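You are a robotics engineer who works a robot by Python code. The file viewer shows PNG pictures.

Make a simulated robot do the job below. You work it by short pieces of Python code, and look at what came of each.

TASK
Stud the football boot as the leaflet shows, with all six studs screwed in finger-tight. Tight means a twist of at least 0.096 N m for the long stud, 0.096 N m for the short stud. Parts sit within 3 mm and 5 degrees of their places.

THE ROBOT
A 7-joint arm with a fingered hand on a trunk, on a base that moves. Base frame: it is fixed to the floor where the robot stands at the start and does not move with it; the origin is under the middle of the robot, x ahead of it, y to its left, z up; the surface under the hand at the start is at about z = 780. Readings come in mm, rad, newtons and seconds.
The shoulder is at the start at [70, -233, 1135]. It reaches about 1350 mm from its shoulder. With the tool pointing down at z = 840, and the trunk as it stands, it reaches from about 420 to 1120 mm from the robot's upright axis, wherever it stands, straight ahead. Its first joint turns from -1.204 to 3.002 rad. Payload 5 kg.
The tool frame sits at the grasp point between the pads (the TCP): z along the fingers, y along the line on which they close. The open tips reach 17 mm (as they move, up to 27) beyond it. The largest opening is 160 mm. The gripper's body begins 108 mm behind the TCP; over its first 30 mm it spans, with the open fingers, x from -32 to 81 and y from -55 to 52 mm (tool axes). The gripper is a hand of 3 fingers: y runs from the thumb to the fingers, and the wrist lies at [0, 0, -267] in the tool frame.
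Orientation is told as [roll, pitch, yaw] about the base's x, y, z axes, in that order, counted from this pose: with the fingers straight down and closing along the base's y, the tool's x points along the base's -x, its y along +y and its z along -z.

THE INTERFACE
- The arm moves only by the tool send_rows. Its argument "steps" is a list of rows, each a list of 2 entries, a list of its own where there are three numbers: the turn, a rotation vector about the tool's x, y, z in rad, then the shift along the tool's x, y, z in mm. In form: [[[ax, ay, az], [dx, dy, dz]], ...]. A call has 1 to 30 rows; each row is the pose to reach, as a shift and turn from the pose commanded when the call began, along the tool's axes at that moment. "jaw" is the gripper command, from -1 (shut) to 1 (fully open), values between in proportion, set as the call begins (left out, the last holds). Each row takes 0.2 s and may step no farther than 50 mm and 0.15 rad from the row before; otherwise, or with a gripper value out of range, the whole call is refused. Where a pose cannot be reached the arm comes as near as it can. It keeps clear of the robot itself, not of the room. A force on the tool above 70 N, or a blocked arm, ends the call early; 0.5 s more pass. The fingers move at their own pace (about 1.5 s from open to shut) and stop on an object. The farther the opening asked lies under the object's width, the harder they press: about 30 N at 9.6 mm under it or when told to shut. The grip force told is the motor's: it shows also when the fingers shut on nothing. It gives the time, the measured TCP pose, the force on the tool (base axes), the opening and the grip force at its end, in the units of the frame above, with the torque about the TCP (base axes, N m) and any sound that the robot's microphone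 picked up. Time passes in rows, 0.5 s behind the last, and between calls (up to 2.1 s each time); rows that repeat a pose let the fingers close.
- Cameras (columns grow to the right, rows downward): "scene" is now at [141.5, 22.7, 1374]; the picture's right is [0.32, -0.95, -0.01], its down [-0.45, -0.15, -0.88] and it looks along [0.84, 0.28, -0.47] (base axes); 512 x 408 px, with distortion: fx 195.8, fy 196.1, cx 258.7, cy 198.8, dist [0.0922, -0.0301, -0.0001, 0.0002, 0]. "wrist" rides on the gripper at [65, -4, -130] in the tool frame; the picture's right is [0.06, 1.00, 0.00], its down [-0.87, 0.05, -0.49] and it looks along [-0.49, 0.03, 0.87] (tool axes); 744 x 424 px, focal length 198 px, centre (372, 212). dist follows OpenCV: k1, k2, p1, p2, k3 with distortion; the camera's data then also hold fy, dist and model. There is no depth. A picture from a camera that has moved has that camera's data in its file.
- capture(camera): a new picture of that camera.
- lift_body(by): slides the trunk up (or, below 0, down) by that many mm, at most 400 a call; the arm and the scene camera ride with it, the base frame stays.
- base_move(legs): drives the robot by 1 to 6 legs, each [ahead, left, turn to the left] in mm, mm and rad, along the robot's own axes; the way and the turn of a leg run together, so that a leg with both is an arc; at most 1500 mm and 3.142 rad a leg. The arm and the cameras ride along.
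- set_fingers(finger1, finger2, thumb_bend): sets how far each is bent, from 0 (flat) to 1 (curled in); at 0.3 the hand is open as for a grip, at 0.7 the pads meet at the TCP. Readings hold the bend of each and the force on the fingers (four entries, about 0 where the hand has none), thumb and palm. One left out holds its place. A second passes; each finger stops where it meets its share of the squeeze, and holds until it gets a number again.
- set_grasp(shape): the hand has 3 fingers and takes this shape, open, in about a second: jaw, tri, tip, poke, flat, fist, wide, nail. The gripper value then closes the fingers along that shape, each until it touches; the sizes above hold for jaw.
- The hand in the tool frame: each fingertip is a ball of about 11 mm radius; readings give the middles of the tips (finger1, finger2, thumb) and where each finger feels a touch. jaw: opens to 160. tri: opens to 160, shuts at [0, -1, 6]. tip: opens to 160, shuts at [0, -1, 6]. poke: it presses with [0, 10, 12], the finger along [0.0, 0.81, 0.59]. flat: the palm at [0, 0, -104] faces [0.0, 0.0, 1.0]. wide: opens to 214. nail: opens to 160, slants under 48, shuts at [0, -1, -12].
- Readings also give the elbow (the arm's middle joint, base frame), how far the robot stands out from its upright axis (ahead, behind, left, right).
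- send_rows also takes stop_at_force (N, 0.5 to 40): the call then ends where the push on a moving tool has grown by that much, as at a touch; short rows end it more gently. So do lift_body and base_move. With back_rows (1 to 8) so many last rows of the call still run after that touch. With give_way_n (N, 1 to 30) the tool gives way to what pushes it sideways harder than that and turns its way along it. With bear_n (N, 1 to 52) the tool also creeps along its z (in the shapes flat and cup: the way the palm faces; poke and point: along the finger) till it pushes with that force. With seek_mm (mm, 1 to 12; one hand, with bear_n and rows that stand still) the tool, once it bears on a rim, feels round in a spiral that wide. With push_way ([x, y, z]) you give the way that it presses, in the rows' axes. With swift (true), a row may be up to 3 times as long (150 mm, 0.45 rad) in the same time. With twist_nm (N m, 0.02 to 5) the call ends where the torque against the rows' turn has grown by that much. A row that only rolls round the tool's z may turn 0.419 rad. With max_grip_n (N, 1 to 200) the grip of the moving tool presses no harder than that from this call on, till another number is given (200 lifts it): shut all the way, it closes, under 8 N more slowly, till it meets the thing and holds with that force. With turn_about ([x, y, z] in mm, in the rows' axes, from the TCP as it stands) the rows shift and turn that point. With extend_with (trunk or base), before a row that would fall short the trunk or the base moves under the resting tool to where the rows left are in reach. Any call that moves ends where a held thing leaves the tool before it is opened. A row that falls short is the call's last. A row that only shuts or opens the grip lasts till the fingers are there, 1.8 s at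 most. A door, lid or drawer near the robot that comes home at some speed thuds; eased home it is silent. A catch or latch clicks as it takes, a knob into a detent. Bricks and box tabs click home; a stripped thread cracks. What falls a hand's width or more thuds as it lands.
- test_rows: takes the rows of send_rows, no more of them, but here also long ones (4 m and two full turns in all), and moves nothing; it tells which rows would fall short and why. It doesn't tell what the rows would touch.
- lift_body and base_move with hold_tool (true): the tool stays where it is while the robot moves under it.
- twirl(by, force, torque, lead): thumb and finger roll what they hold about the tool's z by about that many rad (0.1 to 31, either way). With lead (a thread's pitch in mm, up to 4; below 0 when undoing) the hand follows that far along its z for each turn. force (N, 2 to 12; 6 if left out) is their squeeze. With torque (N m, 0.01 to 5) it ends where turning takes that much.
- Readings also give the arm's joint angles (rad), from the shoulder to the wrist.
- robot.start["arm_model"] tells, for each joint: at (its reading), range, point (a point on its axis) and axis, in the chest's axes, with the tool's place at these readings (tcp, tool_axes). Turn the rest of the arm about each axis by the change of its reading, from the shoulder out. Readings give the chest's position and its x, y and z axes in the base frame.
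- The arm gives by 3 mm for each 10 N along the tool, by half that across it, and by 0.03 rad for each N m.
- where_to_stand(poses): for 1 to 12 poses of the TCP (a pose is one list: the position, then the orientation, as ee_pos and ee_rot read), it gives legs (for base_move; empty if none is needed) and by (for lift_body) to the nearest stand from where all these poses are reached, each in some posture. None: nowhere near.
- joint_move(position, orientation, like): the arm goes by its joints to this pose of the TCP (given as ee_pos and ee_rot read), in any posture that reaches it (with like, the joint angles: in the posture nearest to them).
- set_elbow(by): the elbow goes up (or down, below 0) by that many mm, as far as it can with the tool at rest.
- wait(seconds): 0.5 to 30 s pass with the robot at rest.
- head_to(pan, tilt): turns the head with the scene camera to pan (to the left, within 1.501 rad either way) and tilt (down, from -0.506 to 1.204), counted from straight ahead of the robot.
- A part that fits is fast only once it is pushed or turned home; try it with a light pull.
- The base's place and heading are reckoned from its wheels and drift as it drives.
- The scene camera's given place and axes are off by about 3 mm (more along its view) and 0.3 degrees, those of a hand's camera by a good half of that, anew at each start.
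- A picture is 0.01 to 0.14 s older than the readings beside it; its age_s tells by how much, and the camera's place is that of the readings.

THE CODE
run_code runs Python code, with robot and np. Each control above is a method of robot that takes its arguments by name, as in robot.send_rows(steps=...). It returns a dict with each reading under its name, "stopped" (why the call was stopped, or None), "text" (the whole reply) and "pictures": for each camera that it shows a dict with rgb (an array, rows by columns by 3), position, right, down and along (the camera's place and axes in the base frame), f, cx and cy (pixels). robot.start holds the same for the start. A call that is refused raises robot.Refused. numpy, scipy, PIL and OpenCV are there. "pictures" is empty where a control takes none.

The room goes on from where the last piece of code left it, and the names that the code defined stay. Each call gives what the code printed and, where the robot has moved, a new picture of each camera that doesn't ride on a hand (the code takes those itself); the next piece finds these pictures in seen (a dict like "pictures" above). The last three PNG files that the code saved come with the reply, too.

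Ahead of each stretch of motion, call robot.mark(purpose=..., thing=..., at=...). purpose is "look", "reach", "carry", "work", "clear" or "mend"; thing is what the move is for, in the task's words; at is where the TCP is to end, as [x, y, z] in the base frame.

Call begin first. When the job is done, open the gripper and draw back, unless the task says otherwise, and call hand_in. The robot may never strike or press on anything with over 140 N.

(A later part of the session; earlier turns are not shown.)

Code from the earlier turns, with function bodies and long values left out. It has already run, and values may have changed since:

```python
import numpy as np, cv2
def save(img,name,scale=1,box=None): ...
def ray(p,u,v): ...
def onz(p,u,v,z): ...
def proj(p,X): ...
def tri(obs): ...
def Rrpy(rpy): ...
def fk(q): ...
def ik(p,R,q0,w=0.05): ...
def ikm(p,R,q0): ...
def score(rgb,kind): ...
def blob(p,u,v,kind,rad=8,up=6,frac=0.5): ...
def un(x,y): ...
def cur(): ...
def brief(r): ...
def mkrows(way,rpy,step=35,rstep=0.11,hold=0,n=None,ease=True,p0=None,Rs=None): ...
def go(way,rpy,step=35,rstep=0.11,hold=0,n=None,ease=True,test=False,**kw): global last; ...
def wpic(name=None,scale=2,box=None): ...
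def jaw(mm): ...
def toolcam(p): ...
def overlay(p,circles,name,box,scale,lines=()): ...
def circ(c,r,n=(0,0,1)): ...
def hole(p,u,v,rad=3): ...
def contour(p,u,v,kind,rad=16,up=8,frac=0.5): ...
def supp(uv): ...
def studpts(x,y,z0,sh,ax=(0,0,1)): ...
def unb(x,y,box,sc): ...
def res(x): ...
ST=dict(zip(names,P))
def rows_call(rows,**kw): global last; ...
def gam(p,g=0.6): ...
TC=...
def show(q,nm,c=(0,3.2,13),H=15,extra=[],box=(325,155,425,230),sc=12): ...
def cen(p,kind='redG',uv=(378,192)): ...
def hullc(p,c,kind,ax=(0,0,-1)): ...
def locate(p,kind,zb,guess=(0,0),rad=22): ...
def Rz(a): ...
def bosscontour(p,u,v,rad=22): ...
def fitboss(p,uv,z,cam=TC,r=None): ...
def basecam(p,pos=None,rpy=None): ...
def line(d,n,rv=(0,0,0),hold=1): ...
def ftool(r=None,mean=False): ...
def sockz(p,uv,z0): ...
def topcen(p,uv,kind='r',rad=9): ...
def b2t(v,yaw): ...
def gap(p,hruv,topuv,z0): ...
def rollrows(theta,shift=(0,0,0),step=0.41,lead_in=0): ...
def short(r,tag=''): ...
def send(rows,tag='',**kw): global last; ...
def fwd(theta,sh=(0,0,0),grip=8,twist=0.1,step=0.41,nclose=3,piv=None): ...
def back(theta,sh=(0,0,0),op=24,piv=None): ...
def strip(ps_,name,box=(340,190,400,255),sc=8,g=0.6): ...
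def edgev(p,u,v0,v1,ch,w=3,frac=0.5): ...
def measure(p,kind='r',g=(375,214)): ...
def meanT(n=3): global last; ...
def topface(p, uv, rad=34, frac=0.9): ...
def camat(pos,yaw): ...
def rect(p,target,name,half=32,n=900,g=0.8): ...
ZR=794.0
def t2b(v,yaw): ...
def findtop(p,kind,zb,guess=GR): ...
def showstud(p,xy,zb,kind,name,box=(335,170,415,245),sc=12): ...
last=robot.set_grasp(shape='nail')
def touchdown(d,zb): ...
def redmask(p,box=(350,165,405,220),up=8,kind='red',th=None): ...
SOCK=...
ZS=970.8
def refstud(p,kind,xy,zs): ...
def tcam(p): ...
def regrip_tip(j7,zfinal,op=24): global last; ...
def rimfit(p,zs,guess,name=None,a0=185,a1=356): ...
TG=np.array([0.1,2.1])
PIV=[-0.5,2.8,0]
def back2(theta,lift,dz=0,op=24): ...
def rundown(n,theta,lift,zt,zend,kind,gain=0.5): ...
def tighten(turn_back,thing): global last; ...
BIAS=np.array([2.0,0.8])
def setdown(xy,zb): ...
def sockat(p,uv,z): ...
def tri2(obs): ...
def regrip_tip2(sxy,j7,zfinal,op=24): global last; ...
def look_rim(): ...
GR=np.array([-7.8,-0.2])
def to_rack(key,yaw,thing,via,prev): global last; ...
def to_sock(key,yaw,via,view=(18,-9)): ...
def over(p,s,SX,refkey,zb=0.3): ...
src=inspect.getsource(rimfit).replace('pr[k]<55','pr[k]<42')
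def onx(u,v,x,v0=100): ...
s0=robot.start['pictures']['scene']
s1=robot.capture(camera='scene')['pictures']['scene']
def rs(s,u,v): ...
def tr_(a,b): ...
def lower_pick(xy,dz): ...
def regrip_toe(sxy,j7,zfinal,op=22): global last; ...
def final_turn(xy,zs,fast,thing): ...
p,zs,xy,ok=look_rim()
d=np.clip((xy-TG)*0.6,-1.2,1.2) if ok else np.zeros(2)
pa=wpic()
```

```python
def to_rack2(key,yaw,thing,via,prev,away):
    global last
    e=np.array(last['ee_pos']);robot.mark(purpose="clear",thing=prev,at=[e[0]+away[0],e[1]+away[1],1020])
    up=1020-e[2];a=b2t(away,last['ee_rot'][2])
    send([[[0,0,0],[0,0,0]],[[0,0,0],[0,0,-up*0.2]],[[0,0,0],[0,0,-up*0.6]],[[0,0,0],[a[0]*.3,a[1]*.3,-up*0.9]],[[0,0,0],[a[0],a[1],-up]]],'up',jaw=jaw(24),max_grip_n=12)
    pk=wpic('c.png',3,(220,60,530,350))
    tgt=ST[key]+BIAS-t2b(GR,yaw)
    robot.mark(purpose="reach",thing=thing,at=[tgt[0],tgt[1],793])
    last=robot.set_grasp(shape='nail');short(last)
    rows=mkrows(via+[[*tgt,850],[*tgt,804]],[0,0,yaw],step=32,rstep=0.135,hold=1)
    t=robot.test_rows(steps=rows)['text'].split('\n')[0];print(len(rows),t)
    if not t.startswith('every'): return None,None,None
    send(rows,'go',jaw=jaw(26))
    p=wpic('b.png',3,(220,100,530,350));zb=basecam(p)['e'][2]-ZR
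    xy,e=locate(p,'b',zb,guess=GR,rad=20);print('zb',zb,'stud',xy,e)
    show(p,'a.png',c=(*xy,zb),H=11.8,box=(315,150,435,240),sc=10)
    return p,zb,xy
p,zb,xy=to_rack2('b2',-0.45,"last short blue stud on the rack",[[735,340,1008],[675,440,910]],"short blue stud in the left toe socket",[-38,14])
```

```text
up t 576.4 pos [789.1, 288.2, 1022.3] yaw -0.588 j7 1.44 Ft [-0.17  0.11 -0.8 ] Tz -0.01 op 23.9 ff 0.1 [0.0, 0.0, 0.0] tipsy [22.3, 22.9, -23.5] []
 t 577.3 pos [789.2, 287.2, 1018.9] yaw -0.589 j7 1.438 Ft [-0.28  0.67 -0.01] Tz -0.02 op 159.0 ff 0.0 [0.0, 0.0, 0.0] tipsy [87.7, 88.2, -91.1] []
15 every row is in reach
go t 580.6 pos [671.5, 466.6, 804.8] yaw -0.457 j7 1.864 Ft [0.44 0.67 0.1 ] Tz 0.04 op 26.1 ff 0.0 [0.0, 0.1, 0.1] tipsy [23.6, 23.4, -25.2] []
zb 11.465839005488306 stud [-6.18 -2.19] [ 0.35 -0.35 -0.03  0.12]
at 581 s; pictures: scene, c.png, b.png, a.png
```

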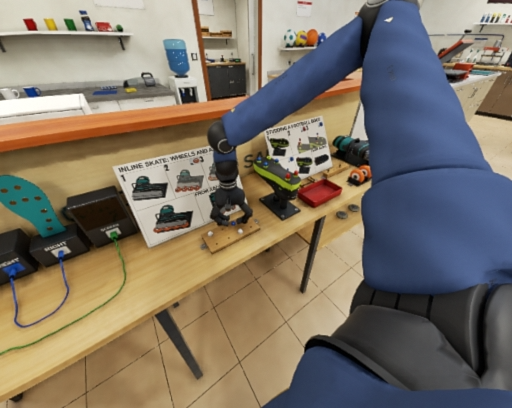

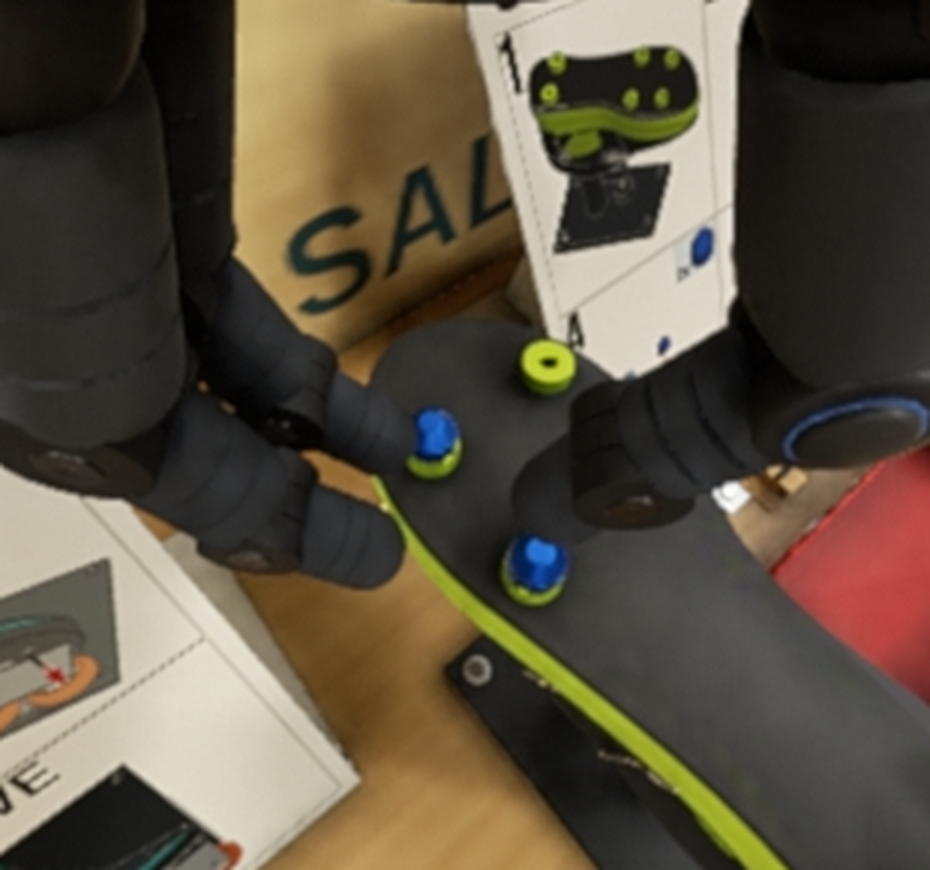

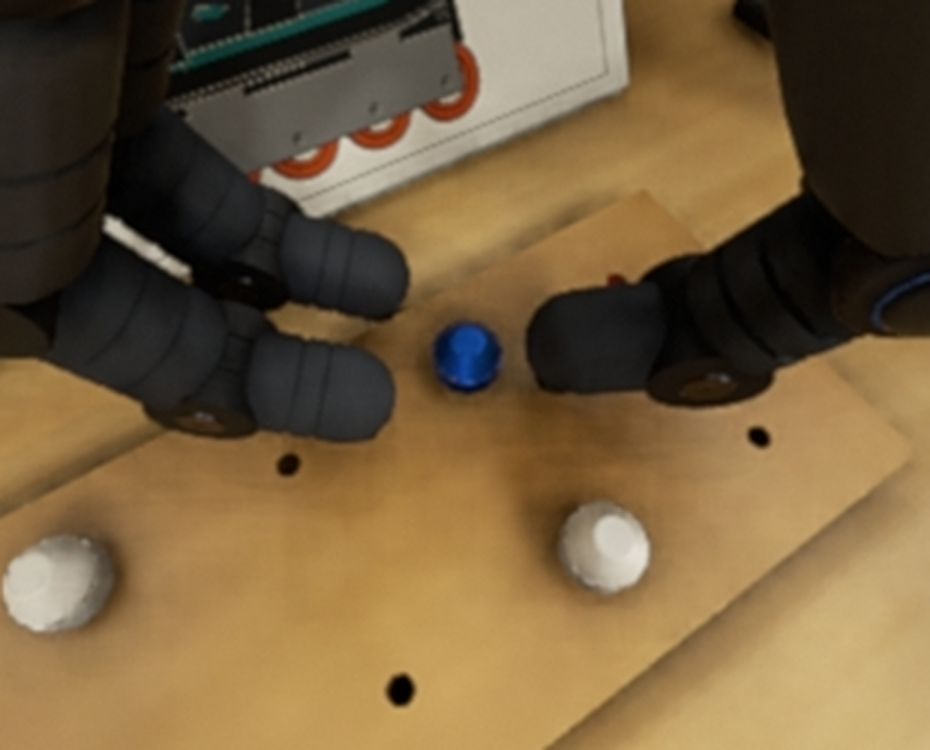

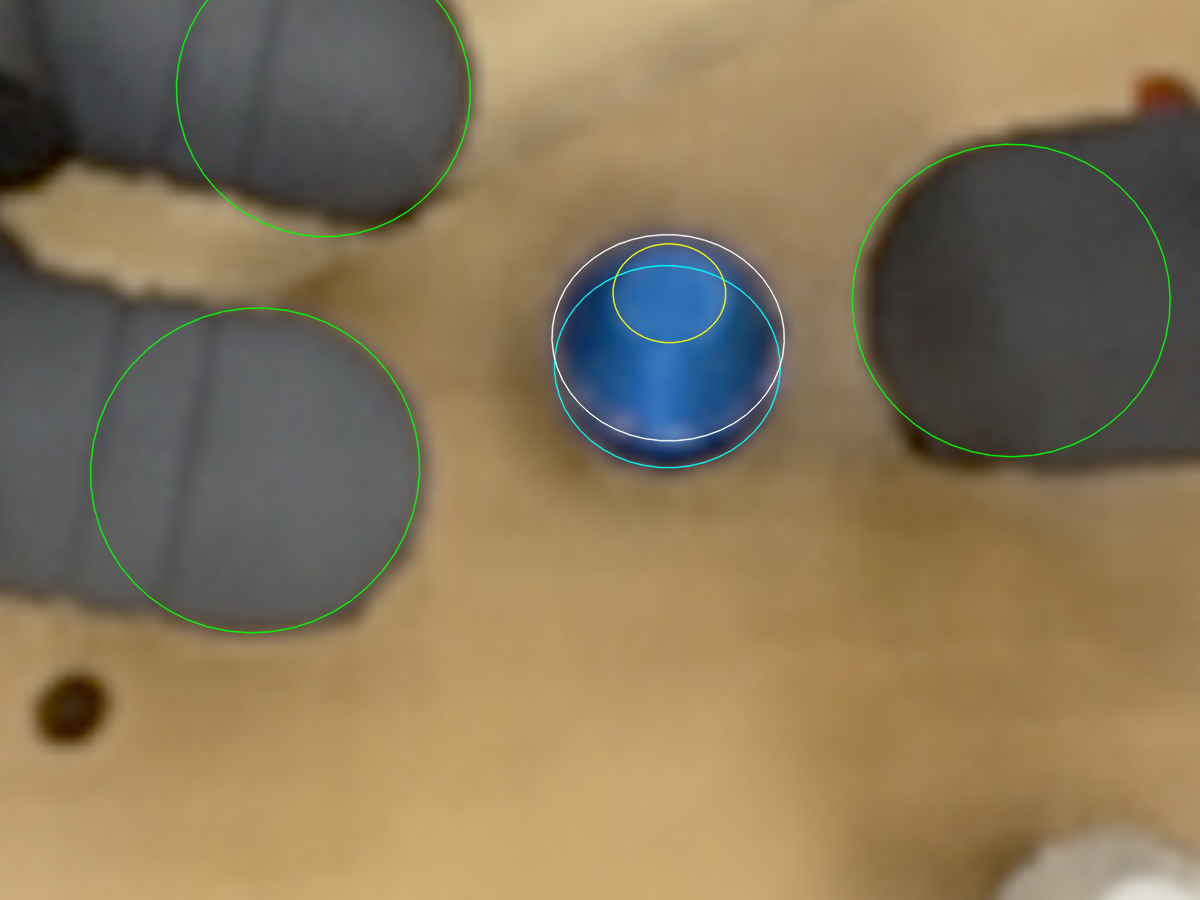

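```python
p,xy,zb=lower_pick(xy+[0.3,0],10.6)
if max(last['finger forces'])<0.6 and np.abs(xy-[-7.7,-0.4]).max()<1.1 and zb<1.2:
    send([[[0,0,0],[0,0,0]]]*9,'close',jaw=-1,max_grip_n=4)
pa=wpic();strip([p,pa],'a.png',box=(335,170,415,245),sc=8);print(last['fingertips'])
```

```text
down t 581.6 pos [668.0, 466.3, 795.2] yaw -0.457 j7 1.866 Ft [-0.18 -0.14 -0.2 ] Tz 0.0 op 26.1 ff 0.0 [0.0, 0.1, 0.0] tipsy [23.6, 23.4, -25.2] []
zb 1.0934214309031631 stud [-8.42 -0.62] [ 0.17 -0.19 -0.28  0.16] [0.0, 0.1, 0.0, 0.1, 0.0, 0.0]
close t 584.2 pos [668.2, 466.1, 795.5] yaw -0.457 j7 1.866 Ft [-0.27 -0.76 -0.8 ] Tz -0.01 op 6.8 ff 3.7 [0.1, 3.1, 3.4] tipsy [9.9, 15.9, -16.6] ['mean force: [-0.29, -0.15, 0.76]', 'touch: [-, [-10.0, 8.2, -3.8], [-6.0, -8.4, -3.8]]']
[[16.1, 9.9, -12.8], [-15.0, 15.9, -10.9], [-0.1, -16.6, -13.3]]
at 584 s; pictures: scene, a.png
```

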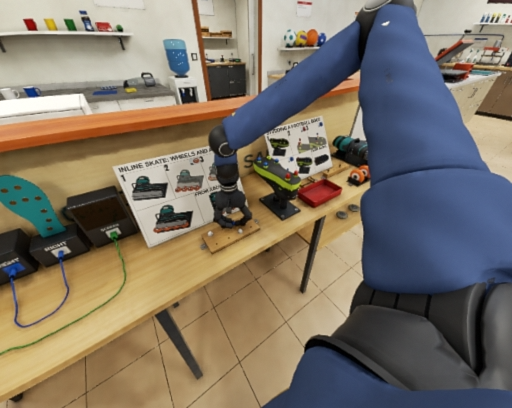

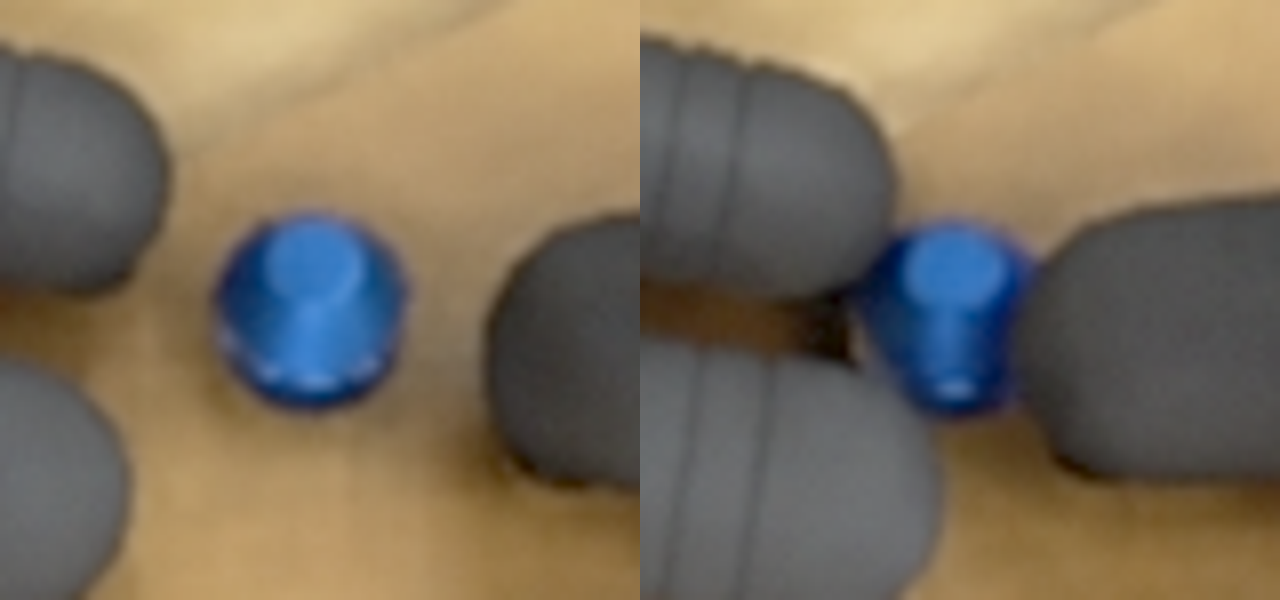

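```python
robot.mark(purpose="carry",thing="last short blue stud to the right toe socket",at=[834,224,976])
send([[[0,0,0],[0,0,-z]] for z in (2,5,10,18,28)],'lift')
pb=wpic();strip([pa,pb],'c.png',box=(335,170,415,245),sc=8)
show(pb,'a.png',c=(-8.0,-0.6,0.8),H=11.8,box=(315,160,435,250),sc=9);print(last['fingertips'])
```

```text
lift t 585.6 pos [668.2, 467.1, 822.2] yaw -0.457 j7 1.864 Ft [0.72 0.32 0.4 ] Tz 0.01 op 6.7 ff 4.2 [0.0, 3.0, 2.9] tipsy [9.9, 15.9, -16.3] ['touch: [-, [-9.6, 8.8, -4.5], [-5.6, -8.5, -3.2]]']
[[16.1, 9.9, -12.8], [-15.0, 15.9, -10.9], [-0.2, -16.3, -13.3]]
at 586 s; pictures: scene, c.png, a.png
```

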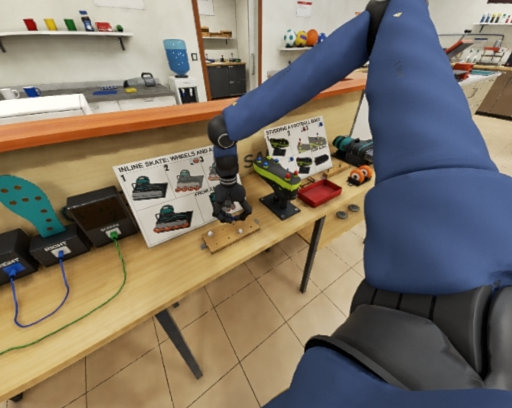

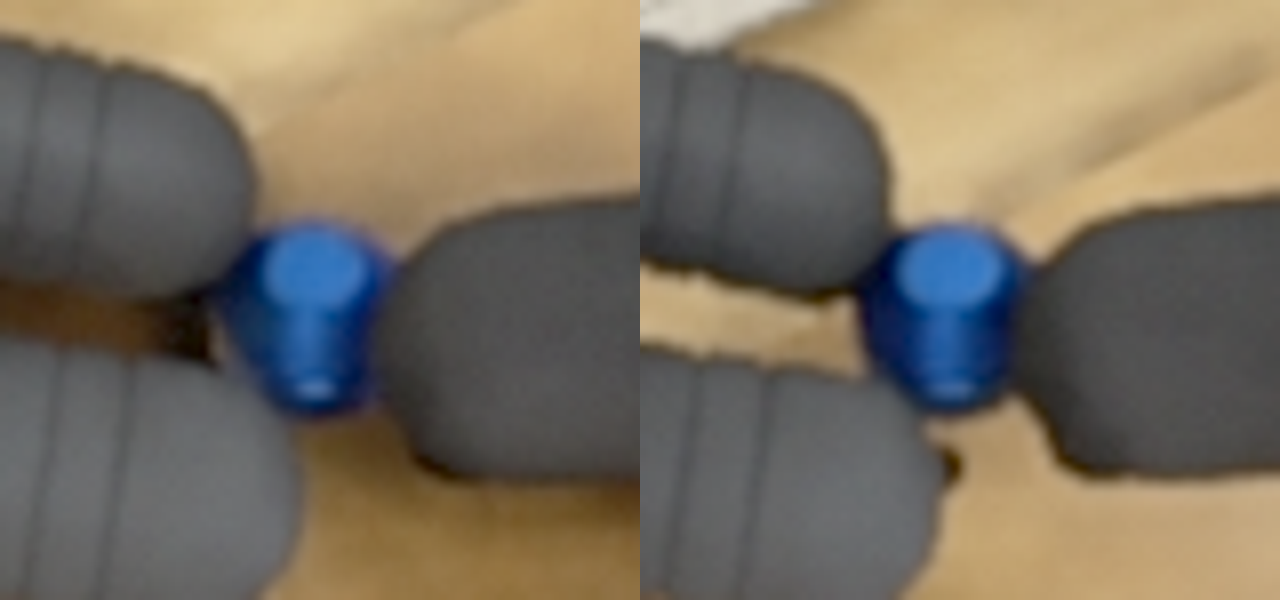

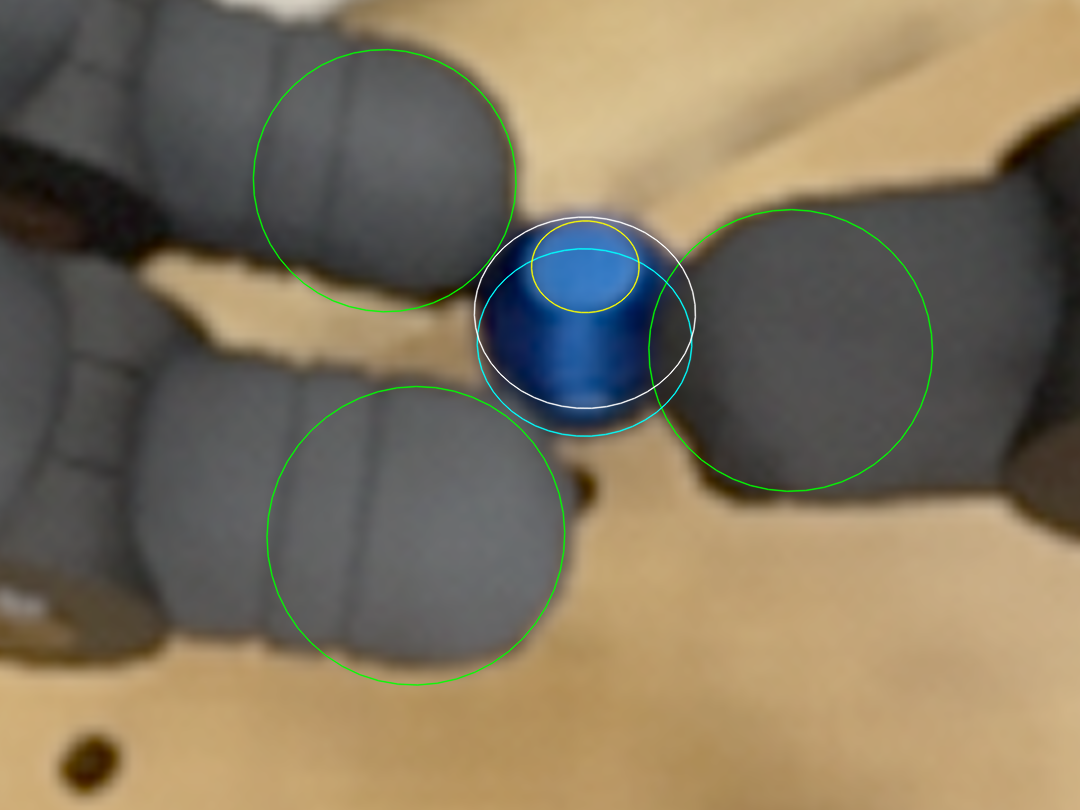

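```python
p,s=to_sock('tr',-0.84,[[675,450,885],[715,385,982],[780,295,1013]])
SX=np.array([-8.0,-0.4])
show(p,'a.png',c=(*SX,0.8),H=11.8,extra=[(circ(s,10.1),(255,0,255))],box=(315,125,435,250),sc=8)
```

```text
19 every row is in reach [857.72 211.4 ]
carry t 589.8 pos [859.1, 210.9, 1002.4] yaw -0.838 j7 1.482 Ft [-0.41 -0.9   1.1 ] Tz 0.01 op 6.5 ff 4.5 [0.0, 3.0, 2.9] tipsy [9.9, 15.9, -16.3] ['touch: [-, [-9.4, 9.2, -3.6], [-5.6, -8.7, -3.8]]']
31.564449289367758 [ 22.26 -10.49  10.22] [ 22.33 -10.81  31.56]
at 590 s; pictures: scene, b.png, a.png
```

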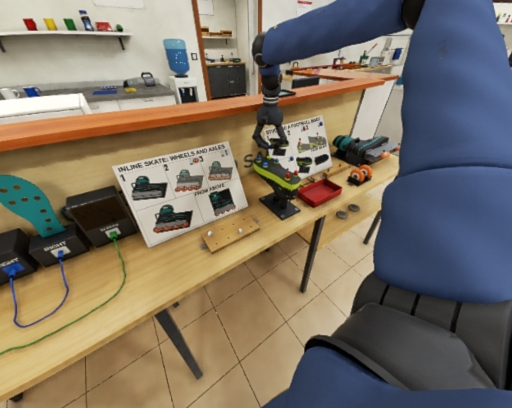

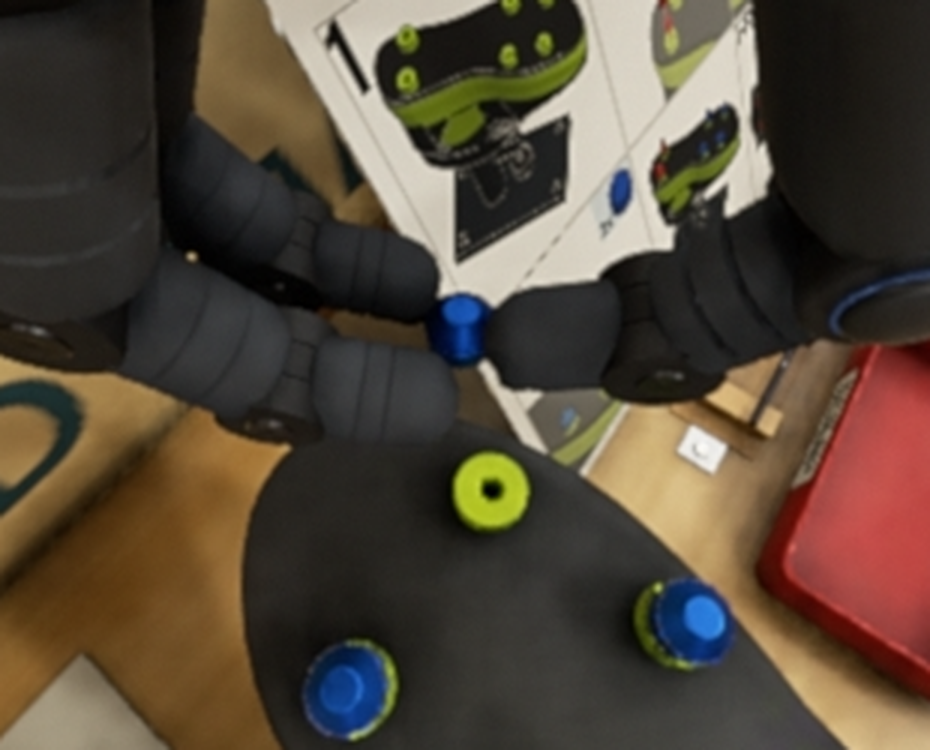

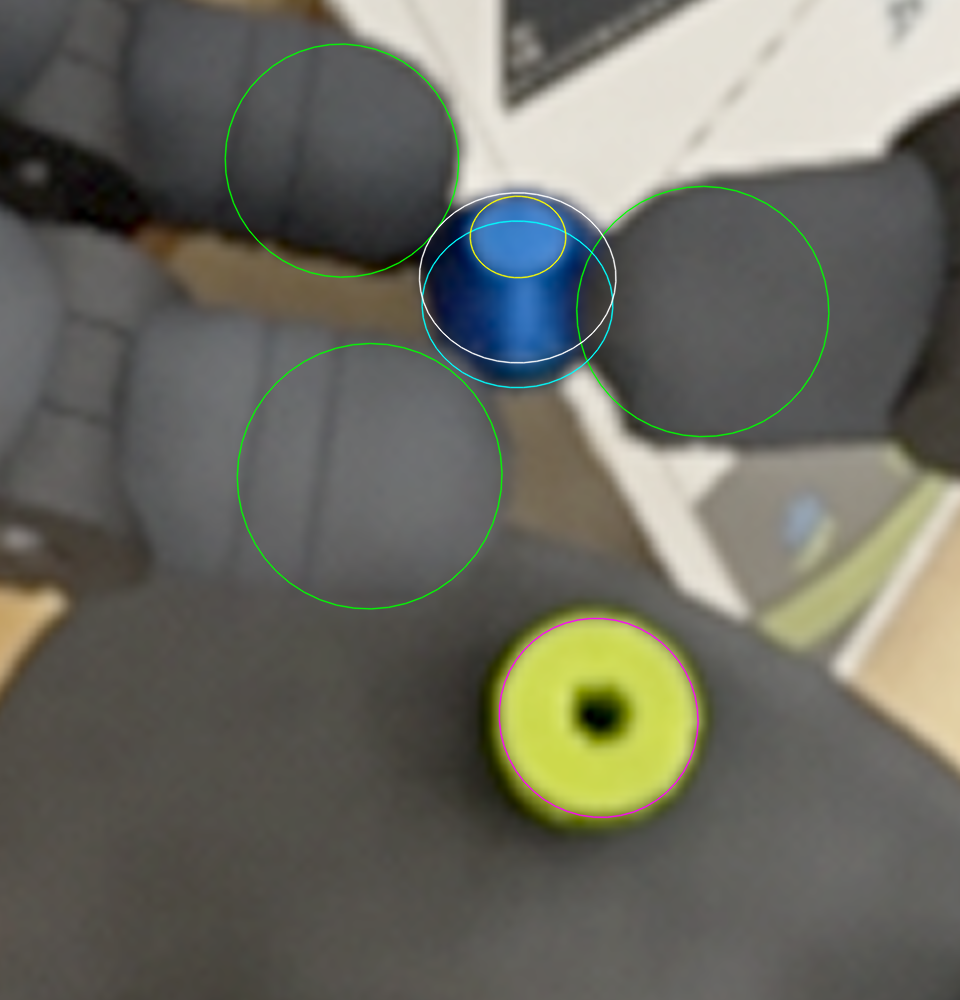

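```python
d=np.r_[s[:2]+[-0.8,0]-SX,32.0-14.0];print(d)
send(line(d,4),'over')
p1=wpic('b.png',3,(220,100,530,350));zs=basecam(p1)['e'][2]-ZS
show(p1,'a.png',c=(*SX,0.8),H=11.8,extra=[(circ([*SX,zs],10.1),(255,0,255)),(circ([*SX,zs+7.5],10.1),(255,0,255))],box=(315,160,435,250),sc=9)
print('zs',zs,'rim',rimfit(p1,zs,SX,a0=185,a1=270))
def bluec(p,X,rad=20):
    uv=proj(TC,X)[0];box=(int(uv[0]-rad),int(uv[1]-rad),int(uv[0]+rad),int(uv[1]+rad));return box
for key in('tl','mr'):
    out=[]
    for q,z in((p,31.9),(p1,zs)):
        c=basecam(q);r0=c['R'].T@(np.r_[SOCK[key][:2],ZS]-c['e'])
        try: out.append(locate(q,'b',z,guess=r0[:2],rad=24))
        except Exception as e: out.append(None)
    print(key,out, None if None in out else s[:2]+out[1][0]-out[0][0])
```

```text
[ 29.5  -10.25  18.  ]
over t 590.9 pos [831.5, 226.0, 985.2] yaw -0.838 j7 1.553 Ft [0.51 0.33 0.2 ] Tz -0.02 op 6.5 ff 4.4 [0.0, 3.0, 2.9] tipsy [9.9, 15.9, -16.3] ['touch: [-, [-9.7, 9.2, -3.2], [-5.6, -8.5, -4.4]]']
zs 14.58485203137161 rim (array([-9.39,  0.35]), 16, np.float64(0.0931166938756687))
tl [(array([70.81, 21.42]), array([-1.39,  1.65, -2.19,  1.88], dtype=float32)), (array([38.59, 32.87]), array([-1.6 ,  2.02, -0.86,  0.83], dtype=float32))] [-9.92  0.8 ]
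mr [(array([ 51.55, -60.19]), array([-1.13,  1.11, -1.36,  2.13], dtype=float32)), (array([ 19.56, -48.73]), array([-1.47,  0.52, -0.22,  0.7 ], dtype=float32))] [-9.7   0.81]
at 591 s; pictures: scene, b.png, a.png
```

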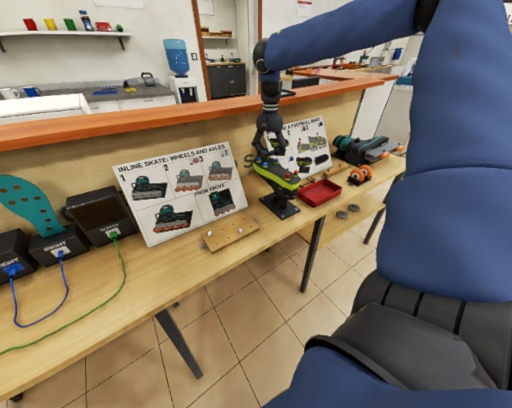

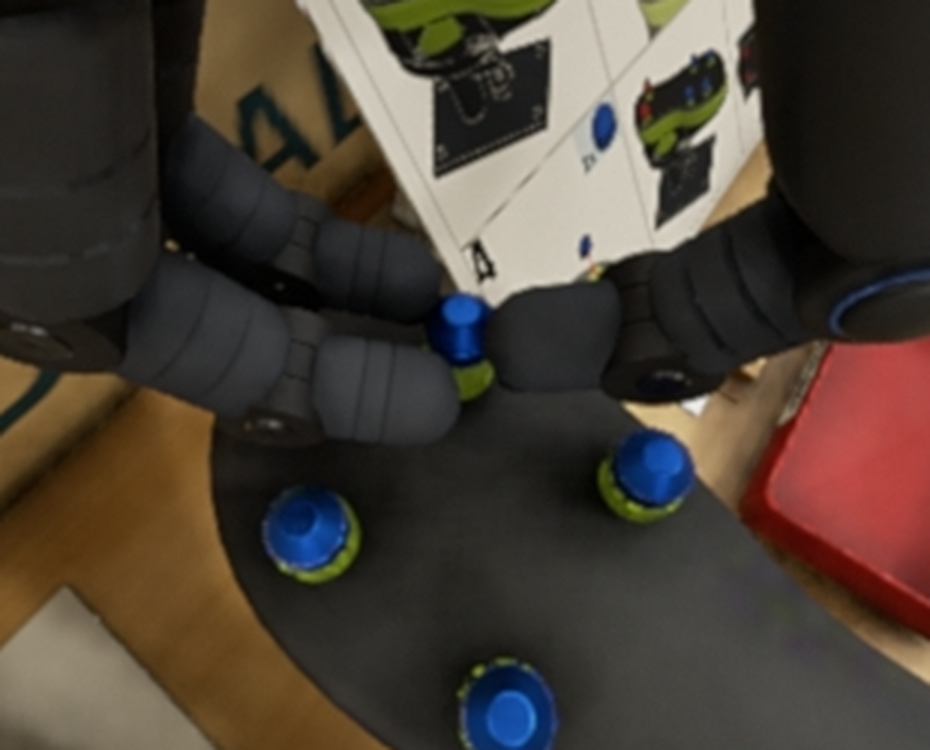

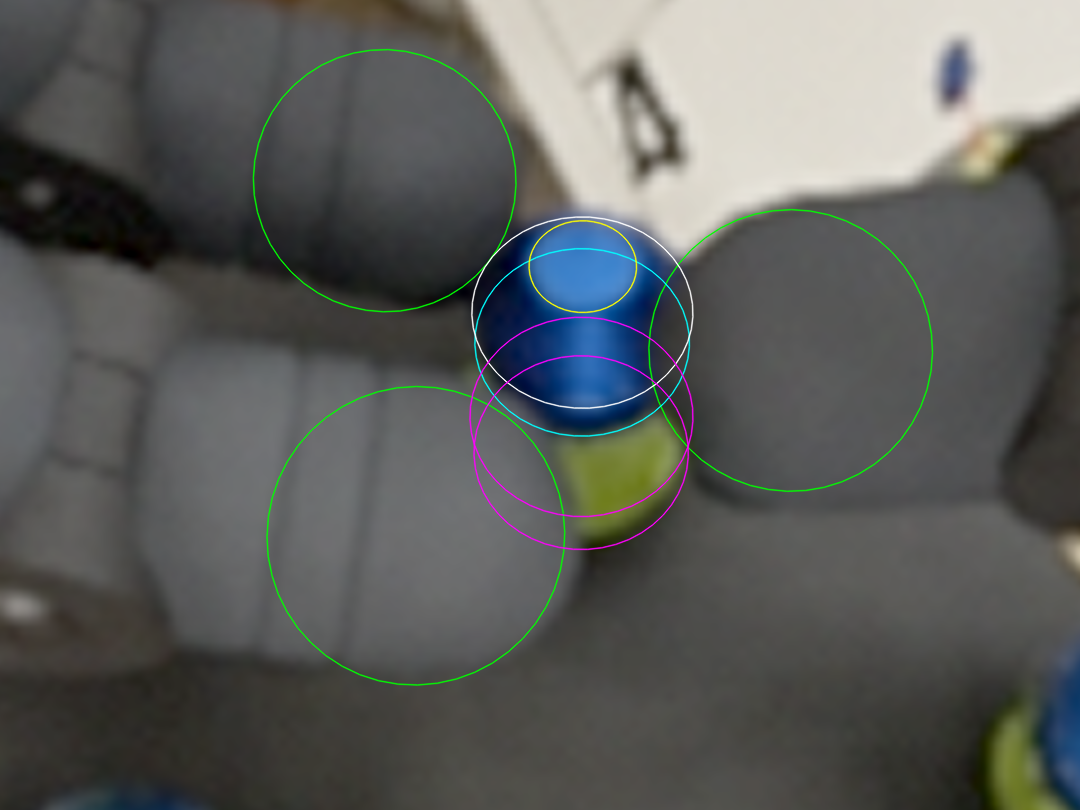

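```python
rows=[[[0,0,0],[-1.1,0.8,z]] for z in (1.5,3,4.5,5.5,6.5,7.5,8.5,9.5,10.5)]
send(rows,'lower',stop_at_force=1.8)
p2=wpic();zs=basecam(p2)['e'][2]-ZS;print(zs,last['stopped'])
show(p2,'a.png',c=(*SX,0.8),H=11.8,extra=[(circ([*SX,zs],10.1),(255,0,255)),(circ([*SX,zs+7.5],10.1),(255,0,255))],box=(315,160,435,250),sc=9)
try: print(rimfit(p2,zs,SX,a0=185,a1=270))
except Exception as e: print(e)
```

```text
lower t 592.9 pos [832.4, 224.2, 978.1] yaw -0.838 j7 1.557 Ft [-1.05  1.61  1.6 ] Tz 0.03 op 6.6 ff 4.1 [0.1, 3.7, 1.7] tipsy [9.9, 15.9, -16.3] ['touch: [-, [-10.1, 8.8, -3.2], [-7.5, -8.9, -1.6]]', "stopped in row 7: the force on the tool changed by as much as was asked; the commanded pose now lies on the row's line, as far along as the tool got"]
7.511883417643162 stopped in row 7: the force on the tool changed by as much as was asked; the commanded pose now lies on the row's line, as far along as the tool got
(array([-8.77, -0.52]), 9, np.float64(0.06866046197572113))
at 593 s; pictures: scene, a.png
```

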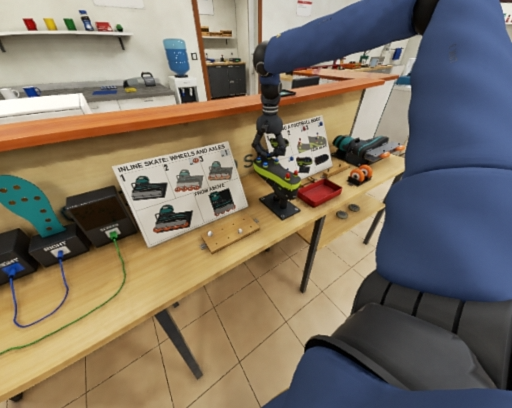

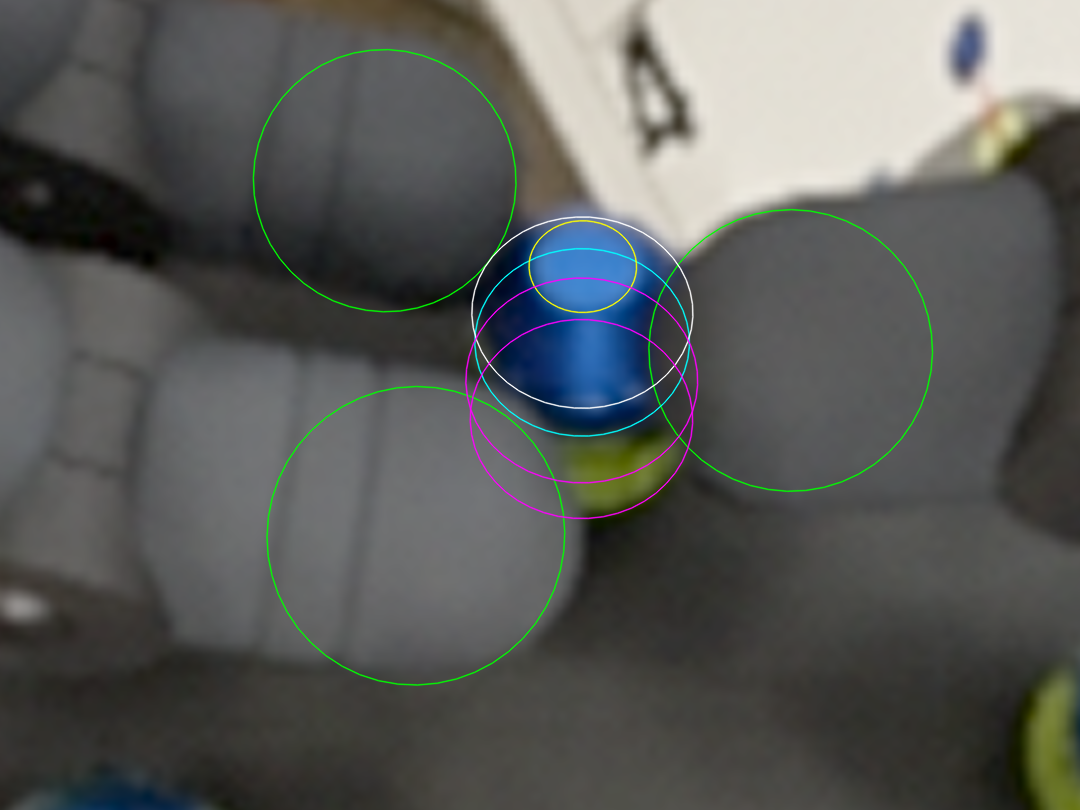

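```python
robot.mark(purpose="work",thing="last short blue stud in the right toe socket",at=list(last['ee_pos']))
send(rollrows(1.3,step=0.165),'turn',bear_n=1.5,turn_about=[-8.4,0.4,0],twist_nm=0.1)
p3=wpic('b.png',3,(220,100,530,350));zs=basecam(p3)['e'][2]-ZS;print(zs,last['stopped'])
show(p3,'a.png',c=(*SX,0.8),H=11.8,extra=[(circ([*SX,zs],10.1),(255,0,255)),(circ([*SX,zs+7.5],10.1),(255,0,255))],box=(315,160,435,250),sc=9)
try: print(rimfit(p3,zs,SX,a0=185,a1=270))
except Exception as e: print(e)
```

```text
turn t 594.9 pos [843.3, 226.6, 976.1] yaw -2.14 j7 2.813 Ft [-0.42  0.64 -3.1 ] Tz 0.04 op 6.6 ff 3.8 [0.0, 4.5, 4.1] tipsy [8.3, 15.9, -16.9] ['touch: [-, [-8.6, 9.2, -2.6], [-7.1, -9.3, -3.1]]']
5.811984362789417 None
(array([-8.67, -1.37]), 9, np.float64(0.016804445144830527))
at 595 s; pictures: scene, b.png, a.png
```

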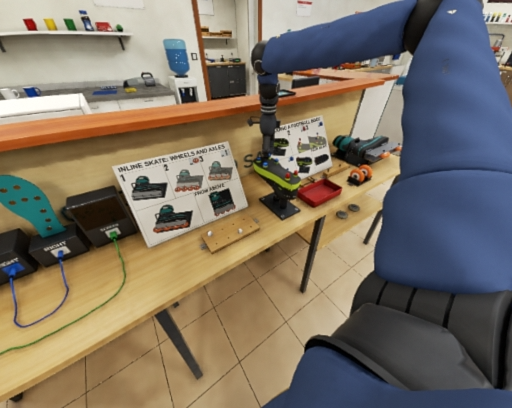

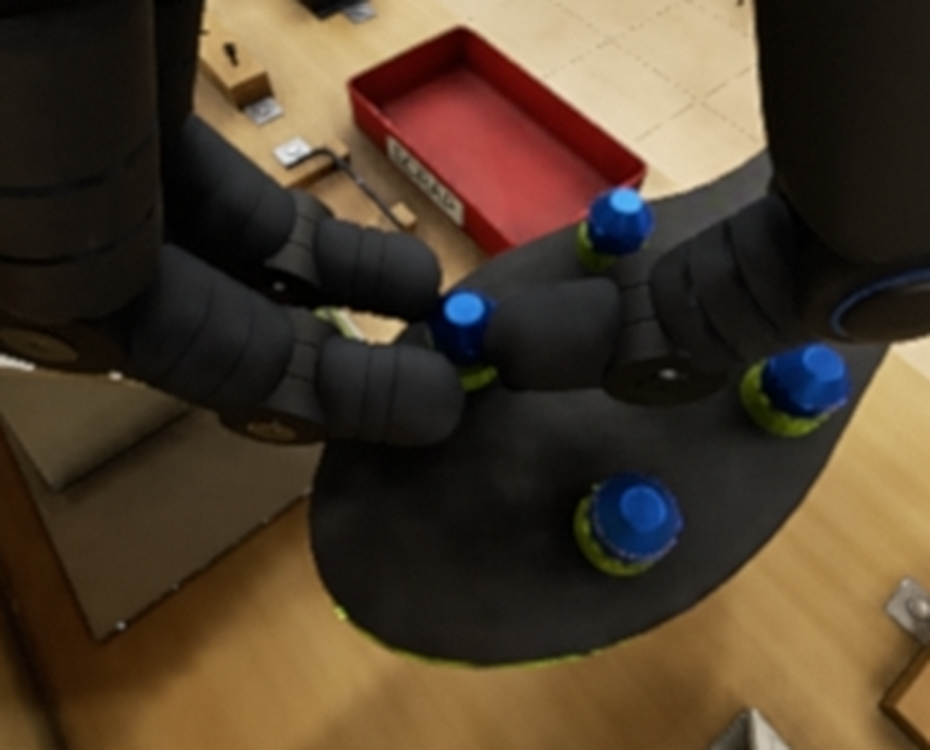

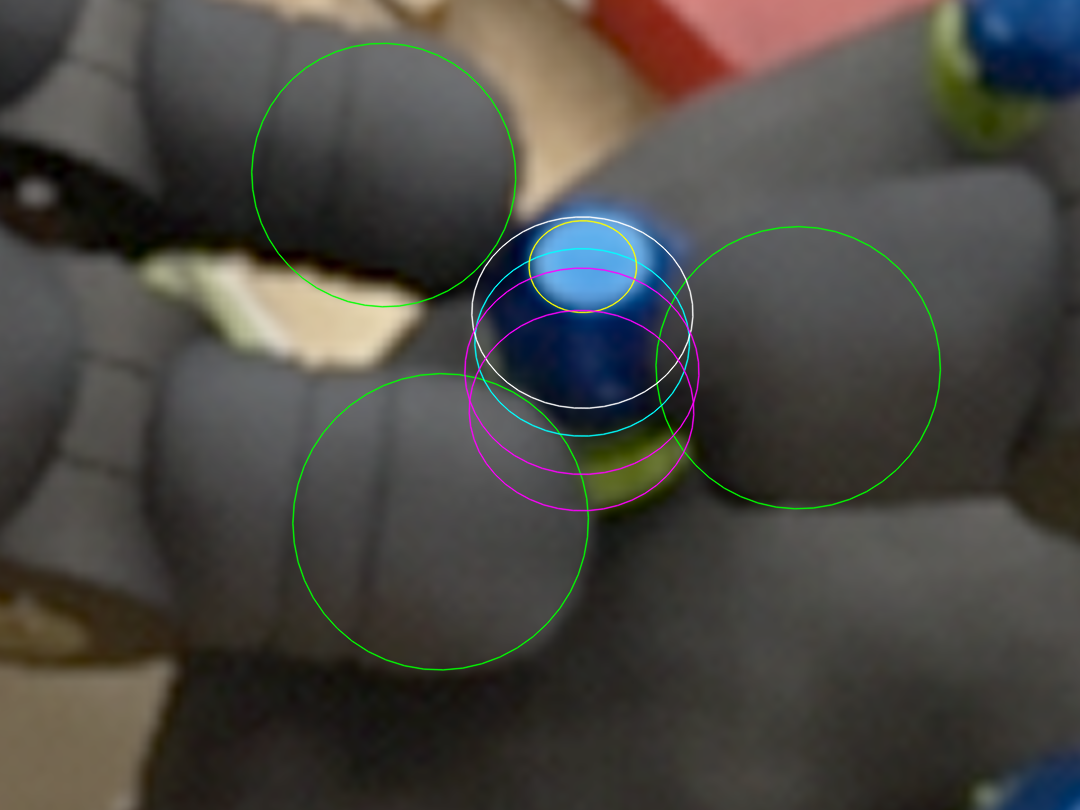

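```python
X,err=tr_(rs(s0,864,470),rs(s1,793,328));print(X,err,np.linalg.norm(X[:2]-[838,221]))
if np.linalg.norm(X[:2]-[838,221])>135:
    robot.mark(purpose="reach",thing="last short blue stud in the right toe socket",at=[837,220,988])
    q=regrip_toe([-8.3,-1.0],-2.7,988.3)
    p,zs,xy,ok=look_rim()
    strip([q,p],'a.png',box=(330,170,410,275),sc=7);save(np.rot90(p['rgb'],2),'b.png',3,(220,60,530,350))
```

```text
[ 979.53  165.56 1041.26] [np.float64(0.32144104400748086), np.float64(0.32144104400748974)] 152.0032386037897
up t 597.8 pos [835.7, 222.1, 1021.8] yaw -2.14 j7 2.808 Ft [-0.34  0.58  0.2 ] Tz 0.01 op 25.8 ff 0.0 [0.0, 0.1, 0.0] tipsy [23.1, 23.3, -26.2] []
 t 598.6 pos [835.3, 222.2, 1021.9] yaw -2.14 j7 2.808 Ft [ 0.08 -0.05  0.  ] Tz 0.03 op 156.6 ff 0.1 [0.0, 0.0, 0.1] tipsy [86.0, 85.6, -88.2] []
swing t 602.7 pos [837.8, 222.6, 989.2] yaw -2.914 j7 -2.445 Ft [-0.06  0.71  0.3 ] Tz -0.03 op 21.7 ff 0.1 [0.0, 0.1, 0.0] tipsy [20.9, 21.5, -23.1] []
   plane 18.3 stud [0.02 2.41] 5 0.05
at 603 s; pictures: scene, a.png, b.png
```

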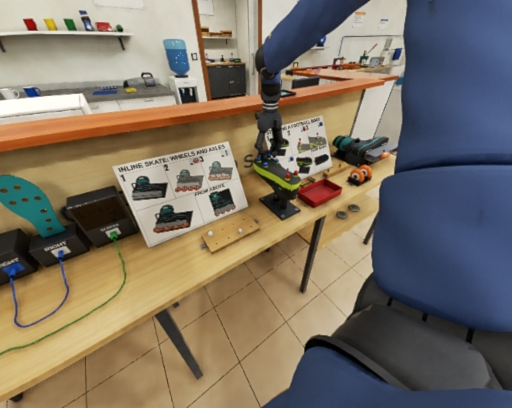

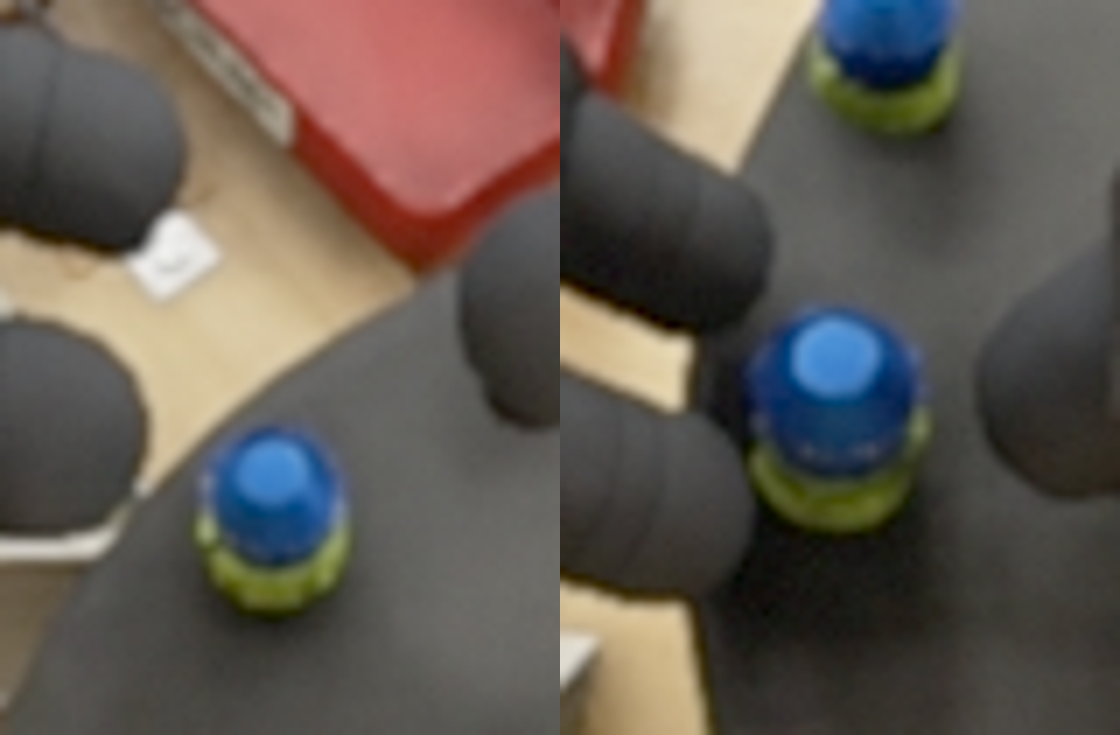

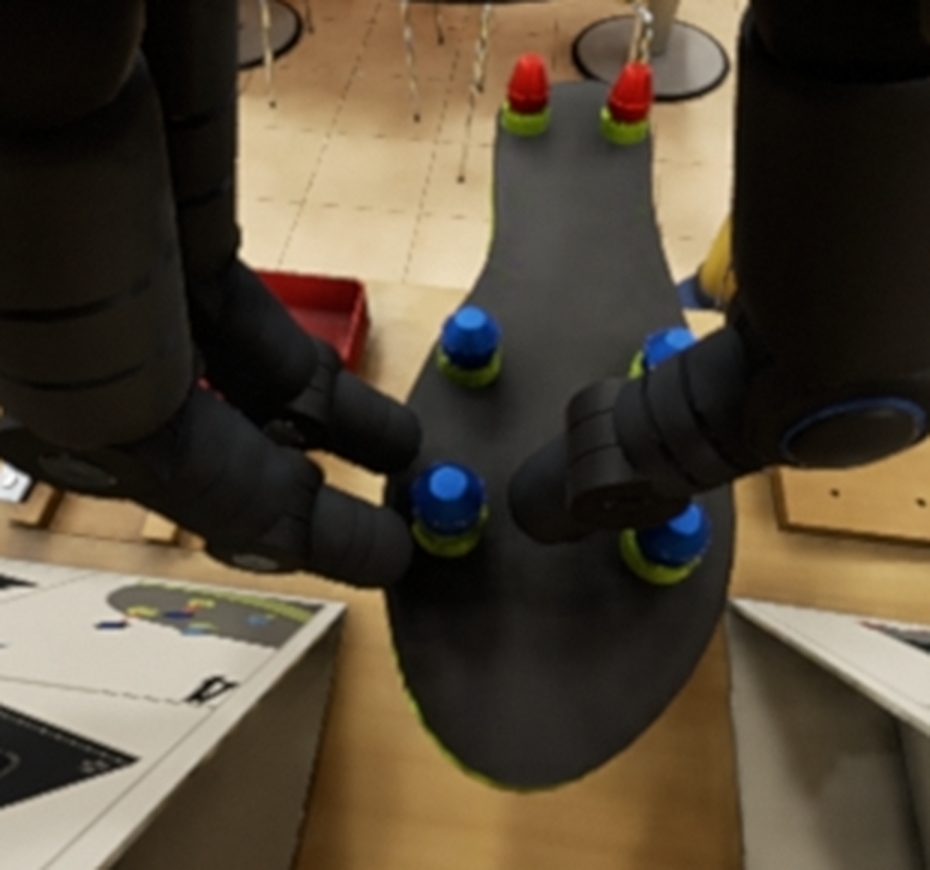

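```python
src=src.replace('pr[k]<42','pr[k]<32');exec(src)
robot.mark(purpose="work",thing="screw the last short blue stud into the right toe socket",at=[837,221,986])
sh=rundown(4,5.5,0,17.3,15.2,'b')
if not last['stopped'] and last['opening']>15:
    p,zs,xy,ok=look_rim()
else: p=wpic()
strip(sh+[p],'a.png',box=(345,195,395,268),sc=6)
```

```text
plane 18.3 stud [0.06 2.68] 20 0.17
fwd t 607.6 pos [835.7, 222.0, 986.9] yaw -2.133 j7 2.782 Ft [ 2.49 -2.99 -0.59] Tz 0.05 op 5.4 ff 7.8 [6.5, 4.3, 8.1] tipsy [9.5, 12.7, -14.9] ['touch: [[8.1, 7.3, 6.2], [-7.9, 6.7, 5.6], [1.0, -4.7, 5.3]]']
back t 612.7 pos [837.3, 222.1, 987.5] yaw -2.911 j7 -2.44 Ft [ 0.41 -0.42  0.3 ] Tz 0.0 op 23.0 ff 0.0 [0.0, 0.0, 0.0] tipsy [22.0, 21.9, -23.5] []
   plane 16.5 stud [0.59 2.  ] 22 0.18
fwd t 617.4 pos [835.8, 220.0, 987.5] yaw -2.132 j7 2.779 Ft [ 2.54  0.29 -0.3 ] Tz 0.04 op 6.5 ff 5.5 [6.1, 5.2, 5.1] tipsy [12.0, 10.3, -15.4] ['touch: [[8.1, 8.4, 5.6], [-8.1, 6.3, 6.0], [0.4, -5.3, 5.8]]']
back t 622.0 pos [837.1, 222.4, 986.0] yaw -2.908 j7 -2.449 Ft [0.34 0.29 0.1 ] Tz -0.02 op 23.8 ff 0.0 [0.0, 0.1, 0.0] tipsy [22.7, 22.0, -22.7] []
   plane 15.5 stud [0.88 2.36] 19 0.16
fwd t 626.7 pos [835.2, 222.0, 985.6] yaw -2.135 j7 2.777 Ft [ 1.25 -2.33  0.1 ] Tz 0.02 op 4.3 ff 8.4 [4.8, 4.2, 7.9] tipsy [10.9, 12.3, -15.0] ['touch: [[7.6, 6.9, 5.9], [-8.1, 7.7, 5.6], [-0.2, -4.8, 5.2]]']
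back t 631.9 pos [839.1, 223.2, 985.8] yaw -2.915 j7 -2.443 Ft [-0.07 -0.12  0.4 ] Tz 0.03 op 22.9 ff 0.0 [0.0, 0.0, 0.0] tipsy [21.7, 22.0, -23.2] []
   plane 15.1 stud [-0.88  1.78] 28 0.22
fwd t 636.7 pos [836.6, 220.6, 984.2] yaw -2.13 j7 2.78 Ft [-0.31  1.96  0.49] Tz 0.03 op 5.7 ff 6.3 [5.6, 5.6, 5.8] tipsy [11.5, 10.5, -14.4] ['touch: [[8.4, 7.4, 6.0], [-7.8, 5.6, 5.6], [-0.7, -6.3, 5.3]]']
back t 641.3 pos [836.9, 221.6, 987.2] yaw -2.907 j7 -2.45 Ft [-0.09  0.39  0.2 ] Tz -0.04 op 20.9 ff 0.0 [0.0, 0.0, 0.0] tipsy [21.3, 22.1, -23.1] []
   plane 15.5 stud [0.62 0.83] 28 0.24
at 641 s; pictures: scene, a.png
```

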